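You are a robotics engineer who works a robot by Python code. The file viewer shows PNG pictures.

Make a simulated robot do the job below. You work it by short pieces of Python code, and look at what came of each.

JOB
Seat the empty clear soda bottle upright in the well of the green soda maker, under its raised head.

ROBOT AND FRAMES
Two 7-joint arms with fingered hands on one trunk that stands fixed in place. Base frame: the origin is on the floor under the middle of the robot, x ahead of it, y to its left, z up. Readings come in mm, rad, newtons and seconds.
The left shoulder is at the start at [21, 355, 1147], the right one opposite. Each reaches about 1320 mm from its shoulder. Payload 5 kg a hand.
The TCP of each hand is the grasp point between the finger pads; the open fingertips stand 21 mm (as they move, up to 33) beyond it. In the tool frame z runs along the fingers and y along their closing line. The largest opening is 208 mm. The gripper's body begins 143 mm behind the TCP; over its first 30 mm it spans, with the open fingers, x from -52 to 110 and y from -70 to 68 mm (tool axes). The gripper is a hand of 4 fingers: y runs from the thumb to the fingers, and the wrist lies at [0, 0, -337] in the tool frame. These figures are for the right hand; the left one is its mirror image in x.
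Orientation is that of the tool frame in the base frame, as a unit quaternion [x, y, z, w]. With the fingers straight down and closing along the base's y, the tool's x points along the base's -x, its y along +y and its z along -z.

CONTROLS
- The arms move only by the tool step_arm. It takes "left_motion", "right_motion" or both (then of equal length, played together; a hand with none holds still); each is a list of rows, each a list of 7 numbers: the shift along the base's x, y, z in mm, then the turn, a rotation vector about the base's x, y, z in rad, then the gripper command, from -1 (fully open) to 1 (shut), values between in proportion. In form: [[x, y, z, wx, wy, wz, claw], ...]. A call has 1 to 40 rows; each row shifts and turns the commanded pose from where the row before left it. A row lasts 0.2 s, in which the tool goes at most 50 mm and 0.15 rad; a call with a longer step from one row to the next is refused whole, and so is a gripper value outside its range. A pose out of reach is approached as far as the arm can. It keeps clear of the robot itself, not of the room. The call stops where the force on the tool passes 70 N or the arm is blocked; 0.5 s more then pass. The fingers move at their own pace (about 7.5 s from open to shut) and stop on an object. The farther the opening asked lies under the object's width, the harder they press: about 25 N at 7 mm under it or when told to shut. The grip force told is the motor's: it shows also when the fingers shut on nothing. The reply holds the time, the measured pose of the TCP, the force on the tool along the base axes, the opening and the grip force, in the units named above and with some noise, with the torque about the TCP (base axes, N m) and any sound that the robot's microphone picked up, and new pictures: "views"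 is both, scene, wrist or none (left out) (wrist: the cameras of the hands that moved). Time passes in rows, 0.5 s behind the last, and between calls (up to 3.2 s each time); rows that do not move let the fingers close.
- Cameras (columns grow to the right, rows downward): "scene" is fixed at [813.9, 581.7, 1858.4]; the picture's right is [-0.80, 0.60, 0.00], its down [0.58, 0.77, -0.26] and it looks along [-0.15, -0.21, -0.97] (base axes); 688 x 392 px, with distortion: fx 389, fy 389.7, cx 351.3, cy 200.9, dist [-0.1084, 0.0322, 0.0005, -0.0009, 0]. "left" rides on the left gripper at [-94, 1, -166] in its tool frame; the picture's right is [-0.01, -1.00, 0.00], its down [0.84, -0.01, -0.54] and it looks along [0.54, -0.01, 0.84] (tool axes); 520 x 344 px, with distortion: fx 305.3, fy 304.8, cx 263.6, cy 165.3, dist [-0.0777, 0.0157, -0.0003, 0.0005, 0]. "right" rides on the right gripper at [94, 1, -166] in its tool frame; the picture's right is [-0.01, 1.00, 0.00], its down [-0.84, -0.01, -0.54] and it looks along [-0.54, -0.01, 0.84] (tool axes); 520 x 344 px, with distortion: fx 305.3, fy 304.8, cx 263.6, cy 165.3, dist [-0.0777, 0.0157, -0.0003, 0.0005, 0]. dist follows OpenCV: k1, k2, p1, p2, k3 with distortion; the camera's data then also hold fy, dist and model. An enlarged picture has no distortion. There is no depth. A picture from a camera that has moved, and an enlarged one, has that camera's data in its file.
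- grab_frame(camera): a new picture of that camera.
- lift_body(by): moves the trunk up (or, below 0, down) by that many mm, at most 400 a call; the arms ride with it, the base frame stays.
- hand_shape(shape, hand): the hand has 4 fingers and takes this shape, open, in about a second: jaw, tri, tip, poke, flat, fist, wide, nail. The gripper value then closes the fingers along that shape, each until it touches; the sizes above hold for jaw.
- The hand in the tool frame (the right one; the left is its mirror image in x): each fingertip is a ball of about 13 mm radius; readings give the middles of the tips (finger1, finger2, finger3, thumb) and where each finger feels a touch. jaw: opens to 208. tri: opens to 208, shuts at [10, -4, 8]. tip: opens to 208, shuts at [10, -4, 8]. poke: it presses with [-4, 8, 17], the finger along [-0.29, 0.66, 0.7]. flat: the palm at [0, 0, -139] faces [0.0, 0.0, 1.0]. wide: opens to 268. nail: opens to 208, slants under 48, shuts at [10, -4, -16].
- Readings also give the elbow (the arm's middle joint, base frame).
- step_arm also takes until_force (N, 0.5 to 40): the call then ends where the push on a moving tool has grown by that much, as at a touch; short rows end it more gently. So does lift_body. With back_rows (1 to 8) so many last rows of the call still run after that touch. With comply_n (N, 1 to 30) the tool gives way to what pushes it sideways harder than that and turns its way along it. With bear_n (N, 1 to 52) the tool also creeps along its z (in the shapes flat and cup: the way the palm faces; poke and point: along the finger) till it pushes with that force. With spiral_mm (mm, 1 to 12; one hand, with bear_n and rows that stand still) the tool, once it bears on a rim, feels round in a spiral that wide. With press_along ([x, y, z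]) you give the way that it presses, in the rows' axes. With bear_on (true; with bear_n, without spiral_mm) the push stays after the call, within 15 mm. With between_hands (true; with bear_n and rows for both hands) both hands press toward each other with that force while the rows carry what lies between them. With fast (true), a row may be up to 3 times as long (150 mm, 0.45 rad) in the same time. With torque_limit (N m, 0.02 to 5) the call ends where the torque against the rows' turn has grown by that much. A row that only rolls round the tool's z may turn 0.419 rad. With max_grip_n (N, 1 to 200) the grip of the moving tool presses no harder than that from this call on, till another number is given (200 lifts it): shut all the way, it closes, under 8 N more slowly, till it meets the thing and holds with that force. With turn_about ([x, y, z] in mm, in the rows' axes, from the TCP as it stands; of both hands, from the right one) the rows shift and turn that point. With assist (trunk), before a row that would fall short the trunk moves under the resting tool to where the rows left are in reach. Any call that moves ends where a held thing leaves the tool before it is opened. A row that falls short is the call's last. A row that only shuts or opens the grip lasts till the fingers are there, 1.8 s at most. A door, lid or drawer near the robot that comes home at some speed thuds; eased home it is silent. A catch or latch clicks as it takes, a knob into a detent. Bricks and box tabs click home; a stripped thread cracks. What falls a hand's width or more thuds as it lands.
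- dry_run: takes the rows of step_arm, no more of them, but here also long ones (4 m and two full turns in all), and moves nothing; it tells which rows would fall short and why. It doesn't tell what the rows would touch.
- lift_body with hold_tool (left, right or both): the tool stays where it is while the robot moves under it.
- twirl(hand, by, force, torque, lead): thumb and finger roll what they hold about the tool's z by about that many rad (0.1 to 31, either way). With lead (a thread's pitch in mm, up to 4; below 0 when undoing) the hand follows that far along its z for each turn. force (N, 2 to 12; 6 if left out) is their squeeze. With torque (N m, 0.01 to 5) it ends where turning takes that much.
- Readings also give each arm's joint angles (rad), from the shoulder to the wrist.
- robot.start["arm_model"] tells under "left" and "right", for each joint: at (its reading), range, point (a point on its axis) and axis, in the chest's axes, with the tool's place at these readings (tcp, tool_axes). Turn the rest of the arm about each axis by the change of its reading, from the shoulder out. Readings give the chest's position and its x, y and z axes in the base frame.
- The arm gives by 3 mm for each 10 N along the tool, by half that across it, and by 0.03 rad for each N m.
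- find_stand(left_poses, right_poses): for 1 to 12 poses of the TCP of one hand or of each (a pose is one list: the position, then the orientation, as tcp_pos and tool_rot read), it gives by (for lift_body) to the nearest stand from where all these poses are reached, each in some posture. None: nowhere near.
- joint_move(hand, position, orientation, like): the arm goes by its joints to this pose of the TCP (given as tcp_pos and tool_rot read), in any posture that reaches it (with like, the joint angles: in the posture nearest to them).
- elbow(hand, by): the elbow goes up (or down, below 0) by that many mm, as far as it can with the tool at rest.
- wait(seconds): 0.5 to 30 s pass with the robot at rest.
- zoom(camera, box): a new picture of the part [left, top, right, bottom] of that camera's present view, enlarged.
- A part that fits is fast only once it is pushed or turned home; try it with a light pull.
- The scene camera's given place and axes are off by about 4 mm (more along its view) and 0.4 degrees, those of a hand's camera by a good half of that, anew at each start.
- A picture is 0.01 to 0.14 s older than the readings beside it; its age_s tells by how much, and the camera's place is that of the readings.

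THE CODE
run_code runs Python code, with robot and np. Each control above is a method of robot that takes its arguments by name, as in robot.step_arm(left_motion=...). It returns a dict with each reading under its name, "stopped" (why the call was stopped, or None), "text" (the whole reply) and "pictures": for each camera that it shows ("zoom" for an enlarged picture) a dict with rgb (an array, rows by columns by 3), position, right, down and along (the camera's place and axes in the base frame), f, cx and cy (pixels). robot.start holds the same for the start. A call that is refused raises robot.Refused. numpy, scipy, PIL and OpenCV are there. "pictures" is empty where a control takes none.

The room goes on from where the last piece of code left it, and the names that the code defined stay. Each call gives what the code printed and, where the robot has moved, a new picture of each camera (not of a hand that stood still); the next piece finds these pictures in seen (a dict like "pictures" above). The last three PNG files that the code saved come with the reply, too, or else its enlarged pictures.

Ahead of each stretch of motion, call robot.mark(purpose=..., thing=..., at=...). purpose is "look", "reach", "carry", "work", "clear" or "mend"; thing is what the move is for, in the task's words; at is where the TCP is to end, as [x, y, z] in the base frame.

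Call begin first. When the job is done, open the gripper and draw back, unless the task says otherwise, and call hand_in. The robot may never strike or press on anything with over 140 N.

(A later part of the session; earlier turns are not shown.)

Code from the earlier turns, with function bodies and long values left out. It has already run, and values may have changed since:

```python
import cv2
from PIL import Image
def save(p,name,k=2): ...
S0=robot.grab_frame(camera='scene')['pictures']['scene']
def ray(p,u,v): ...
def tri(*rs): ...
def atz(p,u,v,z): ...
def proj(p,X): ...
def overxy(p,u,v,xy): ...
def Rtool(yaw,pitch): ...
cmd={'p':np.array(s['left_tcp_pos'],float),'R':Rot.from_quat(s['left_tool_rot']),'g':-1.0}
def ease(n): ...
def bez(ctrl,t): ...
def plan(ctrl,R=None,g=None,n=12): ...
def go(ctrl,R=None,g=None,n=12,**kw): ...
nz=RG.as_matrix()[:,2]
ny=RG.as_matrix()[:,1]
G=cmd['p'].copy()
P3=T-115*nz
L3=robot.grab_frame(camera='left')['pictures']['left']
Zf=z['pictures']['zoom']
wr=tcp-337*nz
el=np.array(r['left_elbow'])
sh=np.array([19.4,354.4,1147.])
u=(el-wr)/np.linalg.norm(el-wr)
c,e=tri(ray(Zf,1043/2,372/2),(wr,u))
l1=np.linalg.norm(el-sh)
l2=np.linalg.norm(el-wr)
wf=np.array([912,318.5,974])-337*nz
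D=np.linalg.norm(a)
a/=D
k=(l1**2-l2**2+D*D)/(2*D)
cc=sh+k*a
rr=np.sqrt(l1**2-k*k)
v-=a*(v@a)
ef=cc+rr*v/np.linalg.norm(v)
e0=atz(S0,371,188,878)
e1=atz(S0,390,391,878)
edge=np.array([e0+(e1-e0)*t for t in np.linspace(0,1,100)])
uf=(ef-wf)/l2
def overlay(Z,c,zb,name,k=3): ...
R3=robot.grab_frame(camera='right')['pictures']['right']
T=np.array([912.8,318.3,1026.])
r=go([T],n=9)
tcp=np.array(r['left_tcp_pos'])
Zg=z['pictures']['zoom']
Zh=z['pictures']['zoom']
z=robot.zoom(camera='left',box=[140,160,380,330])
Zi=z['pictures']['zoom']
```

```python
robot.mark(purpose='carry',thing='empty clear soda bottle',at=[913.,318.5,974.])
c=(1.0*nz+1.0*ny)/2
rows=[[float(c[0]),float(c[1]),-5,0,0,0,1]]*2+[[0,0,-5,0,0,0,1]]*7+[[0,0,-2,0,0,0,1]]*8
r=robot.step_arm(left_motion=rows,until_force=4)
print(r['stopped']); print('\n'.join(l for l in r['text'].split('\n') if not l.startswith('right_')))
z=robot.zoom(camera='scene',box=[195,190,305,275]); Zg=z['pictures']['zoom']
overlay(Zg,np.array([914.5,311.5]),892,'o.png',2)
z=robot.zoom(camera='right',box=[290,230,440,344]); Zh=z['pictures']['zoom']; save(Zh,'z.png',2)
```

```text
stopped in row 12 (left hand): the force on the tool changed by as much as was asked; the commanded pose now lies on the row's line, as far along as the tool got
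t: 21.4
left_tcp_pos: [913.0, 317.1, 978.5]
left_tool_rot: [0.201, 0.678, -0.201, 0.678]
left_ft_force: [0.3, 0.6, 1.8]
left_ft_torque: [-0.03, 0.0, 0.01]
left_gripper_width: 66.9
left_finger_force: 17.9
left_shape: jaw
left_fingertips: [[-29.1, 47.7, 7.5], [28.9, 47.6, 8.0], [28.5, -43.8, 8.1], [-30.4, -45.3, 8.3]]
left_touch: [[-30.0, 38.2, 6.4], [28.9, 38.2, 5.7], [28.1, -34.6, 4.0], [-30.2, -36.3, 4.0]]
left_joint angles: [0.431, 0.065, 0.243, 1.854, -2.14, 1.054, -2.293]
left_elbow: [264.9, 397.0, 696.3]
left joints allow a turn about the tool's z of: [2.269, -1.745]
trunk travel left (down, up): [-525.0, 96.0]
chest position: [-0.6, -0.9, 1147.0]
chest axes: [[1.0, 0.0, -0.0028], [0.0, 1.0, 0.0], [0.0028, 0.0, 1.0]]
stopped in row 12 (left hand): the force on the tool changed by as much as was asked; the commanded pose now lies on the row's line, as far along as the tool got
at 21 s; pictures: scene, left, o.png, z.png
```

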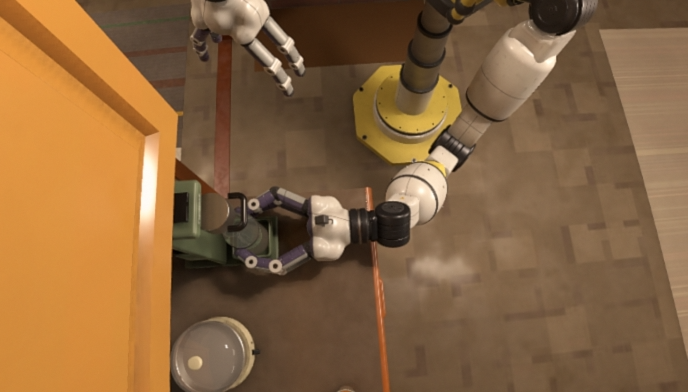

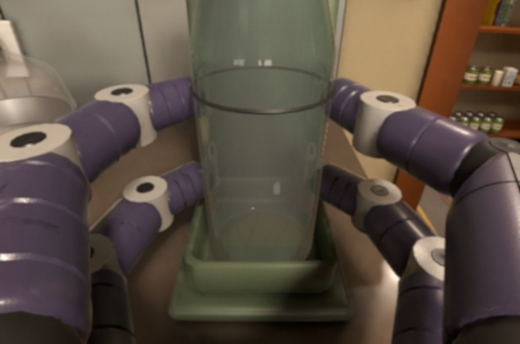

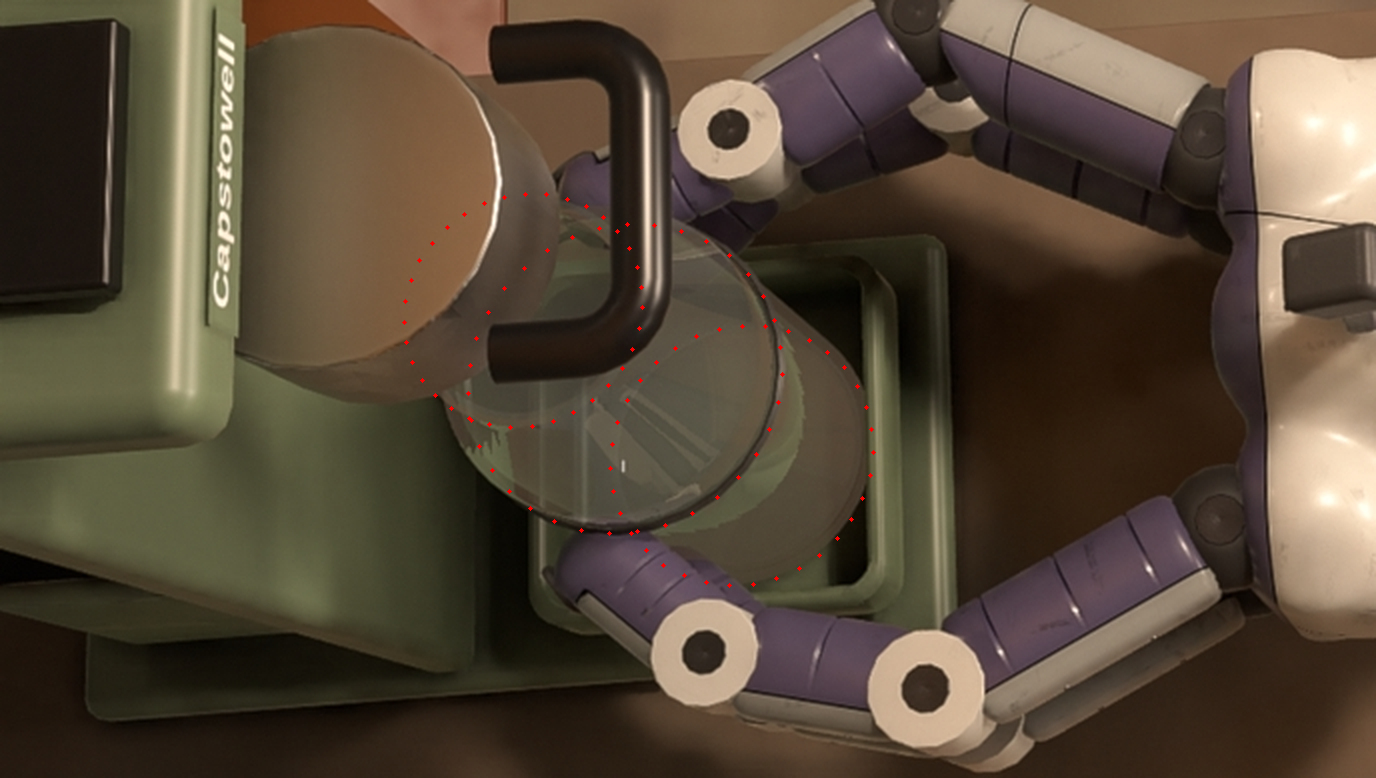

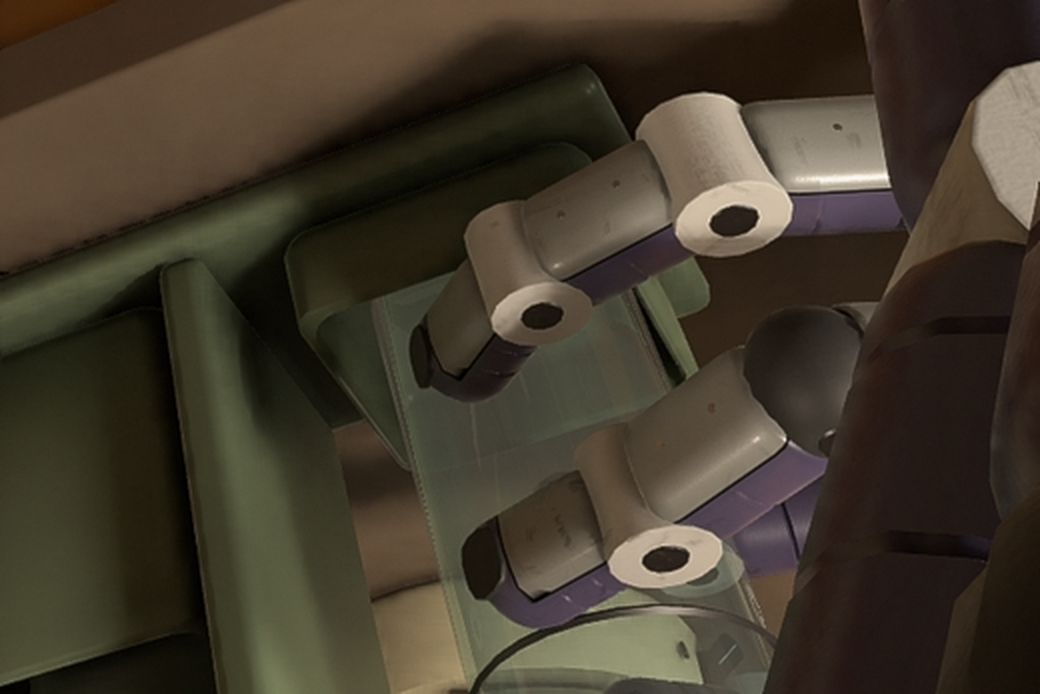

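```python
cmd['p']=np.array(r['left_tcp_pos'],float)
E=cmd['p']-210*nz+[0,0,70]
robot.mark(purpose='clear',thing='empty clear soda bottle',at=[float(x) for x in E])
r=robot.step_arm(left_motion=[[0,0,0,0,0,0,-0.12]]); cmd['g']=-0.12
print(r['left_gripper_width'],r['stopped'],r['left_fingertips'])
if r['left_gripper_width']>100:
    r=go([cmd['p']-110*nz+[0,0,5],E],n=11)
    z=robot.zoom(camera='scene',box=[195,190,305,275]); Zg=z['pictures']['zoom']
    overlay(Zg,np.array([914.5,311.5]),895,'o.png',2)
    z=robot.zoom(camera='right',box=[290,230,440,344]); save(z['pictures']['zoom'],'z.png',2)
    z=robot.zoom(camera='left',box=[120,0,400,190]); save(z['pictures']['zoom'],'z2.png',2)
```

```text
115.9 None [[-28.3, 71.6, 8.0], [29.1, 70.8, 8.1], [29.9, -71.3, 7.7], [-30.4, -70.7, 8.5]]
stopped None
t: 25.1
left_tcp_pos: [736.6, 432.3, 1047.6]
left_tool_rot: [0.201, 0.679, -0.2, 0.678]
left_ft_force: [-0.9, -0.2, 0.2]
left_ft_torque: [0.0, 0.01, -0.01]
left_gripper_width: 116.0
left_finger_force: 0.1
left_shape: jaw
left_fingertips: [[-28.3, 71.6, 8.0], [29.1, 70.8, 8.1], [29.9, -71.3, 7.7], [-30.4, -70.7, 8.5]]
left_joint angles: [0.274, 0.234, 0.482, 2.194, -1.934, 1.258, -2.096]
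left_elbow: [181.8, 490.9, 682.5]
right_tcp_pos: [675.0, 0.8, 1070.1]
left joints allow a turn about the tool's z of: [1.047, -3.665]
trunk travel left (down, up): [-525.0, 96.0]
chest position: [0.9, 0.1, 1147.2]
chest axes: [[1.0, 0.0, -0.0028], [0.0, 1.0, -0.0001], [0.0028, 0.0001, 1.0]]
at 25 s; pictures: scene, left, o.png, z.png, z2.png
```

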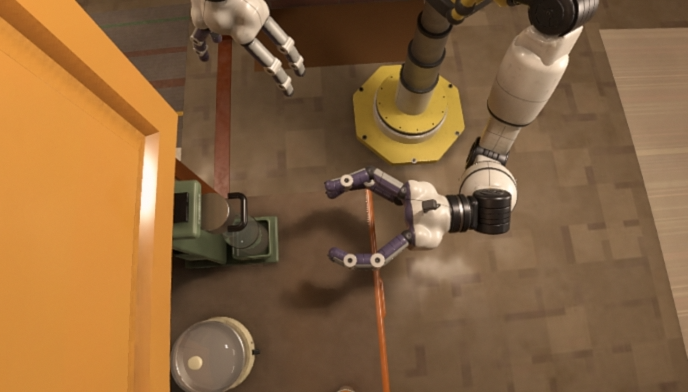

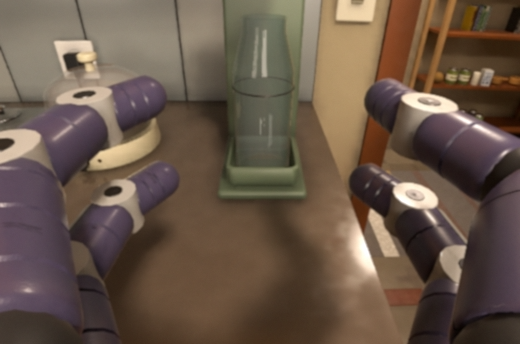

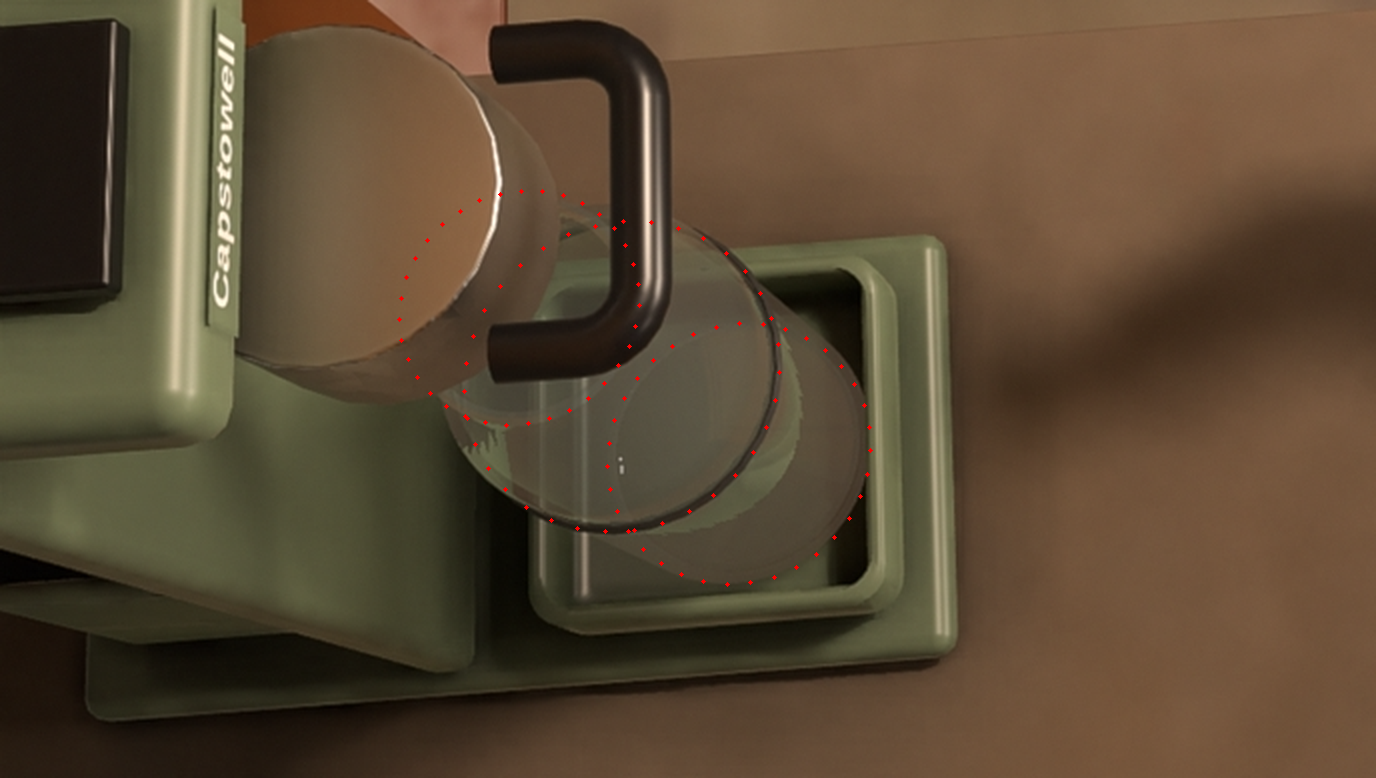

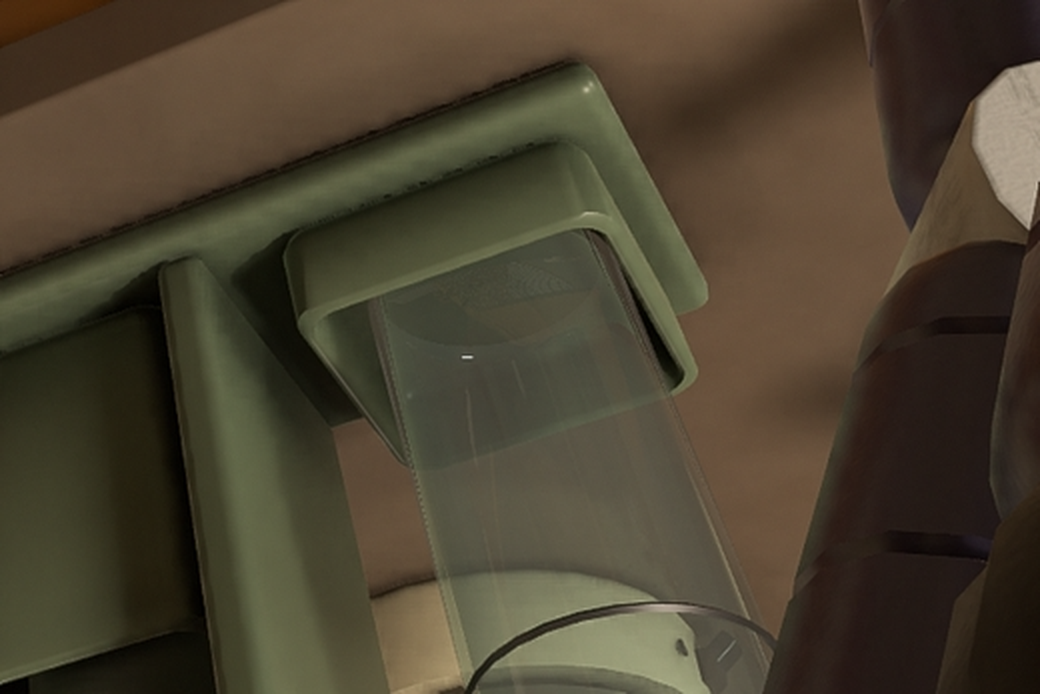

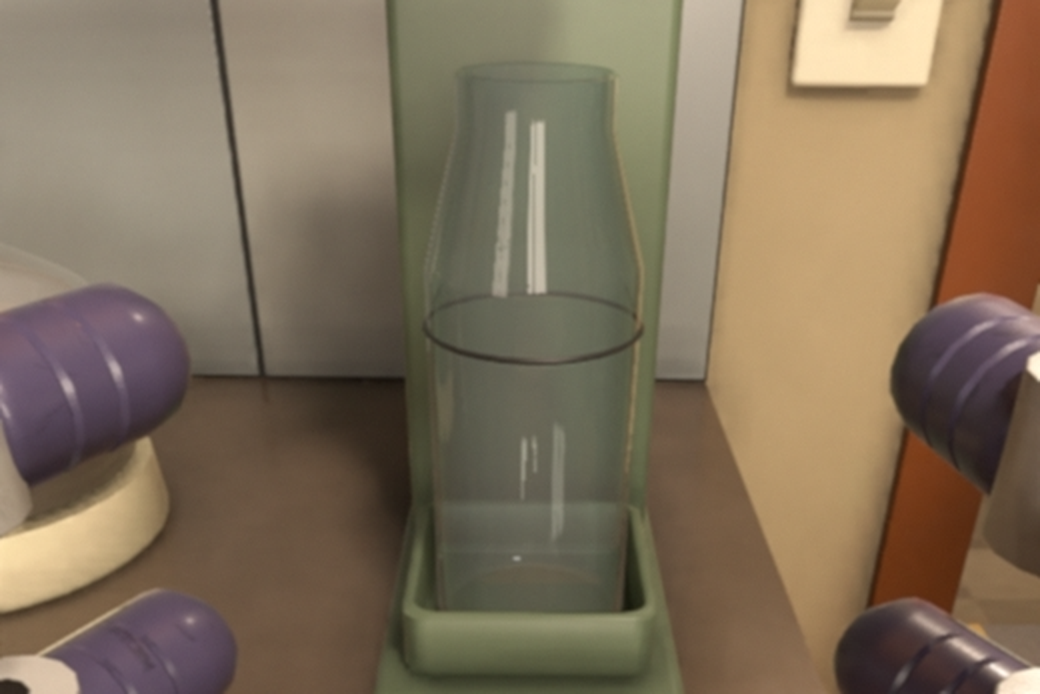

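Request:
hand_in()

```text
Handed in.
```

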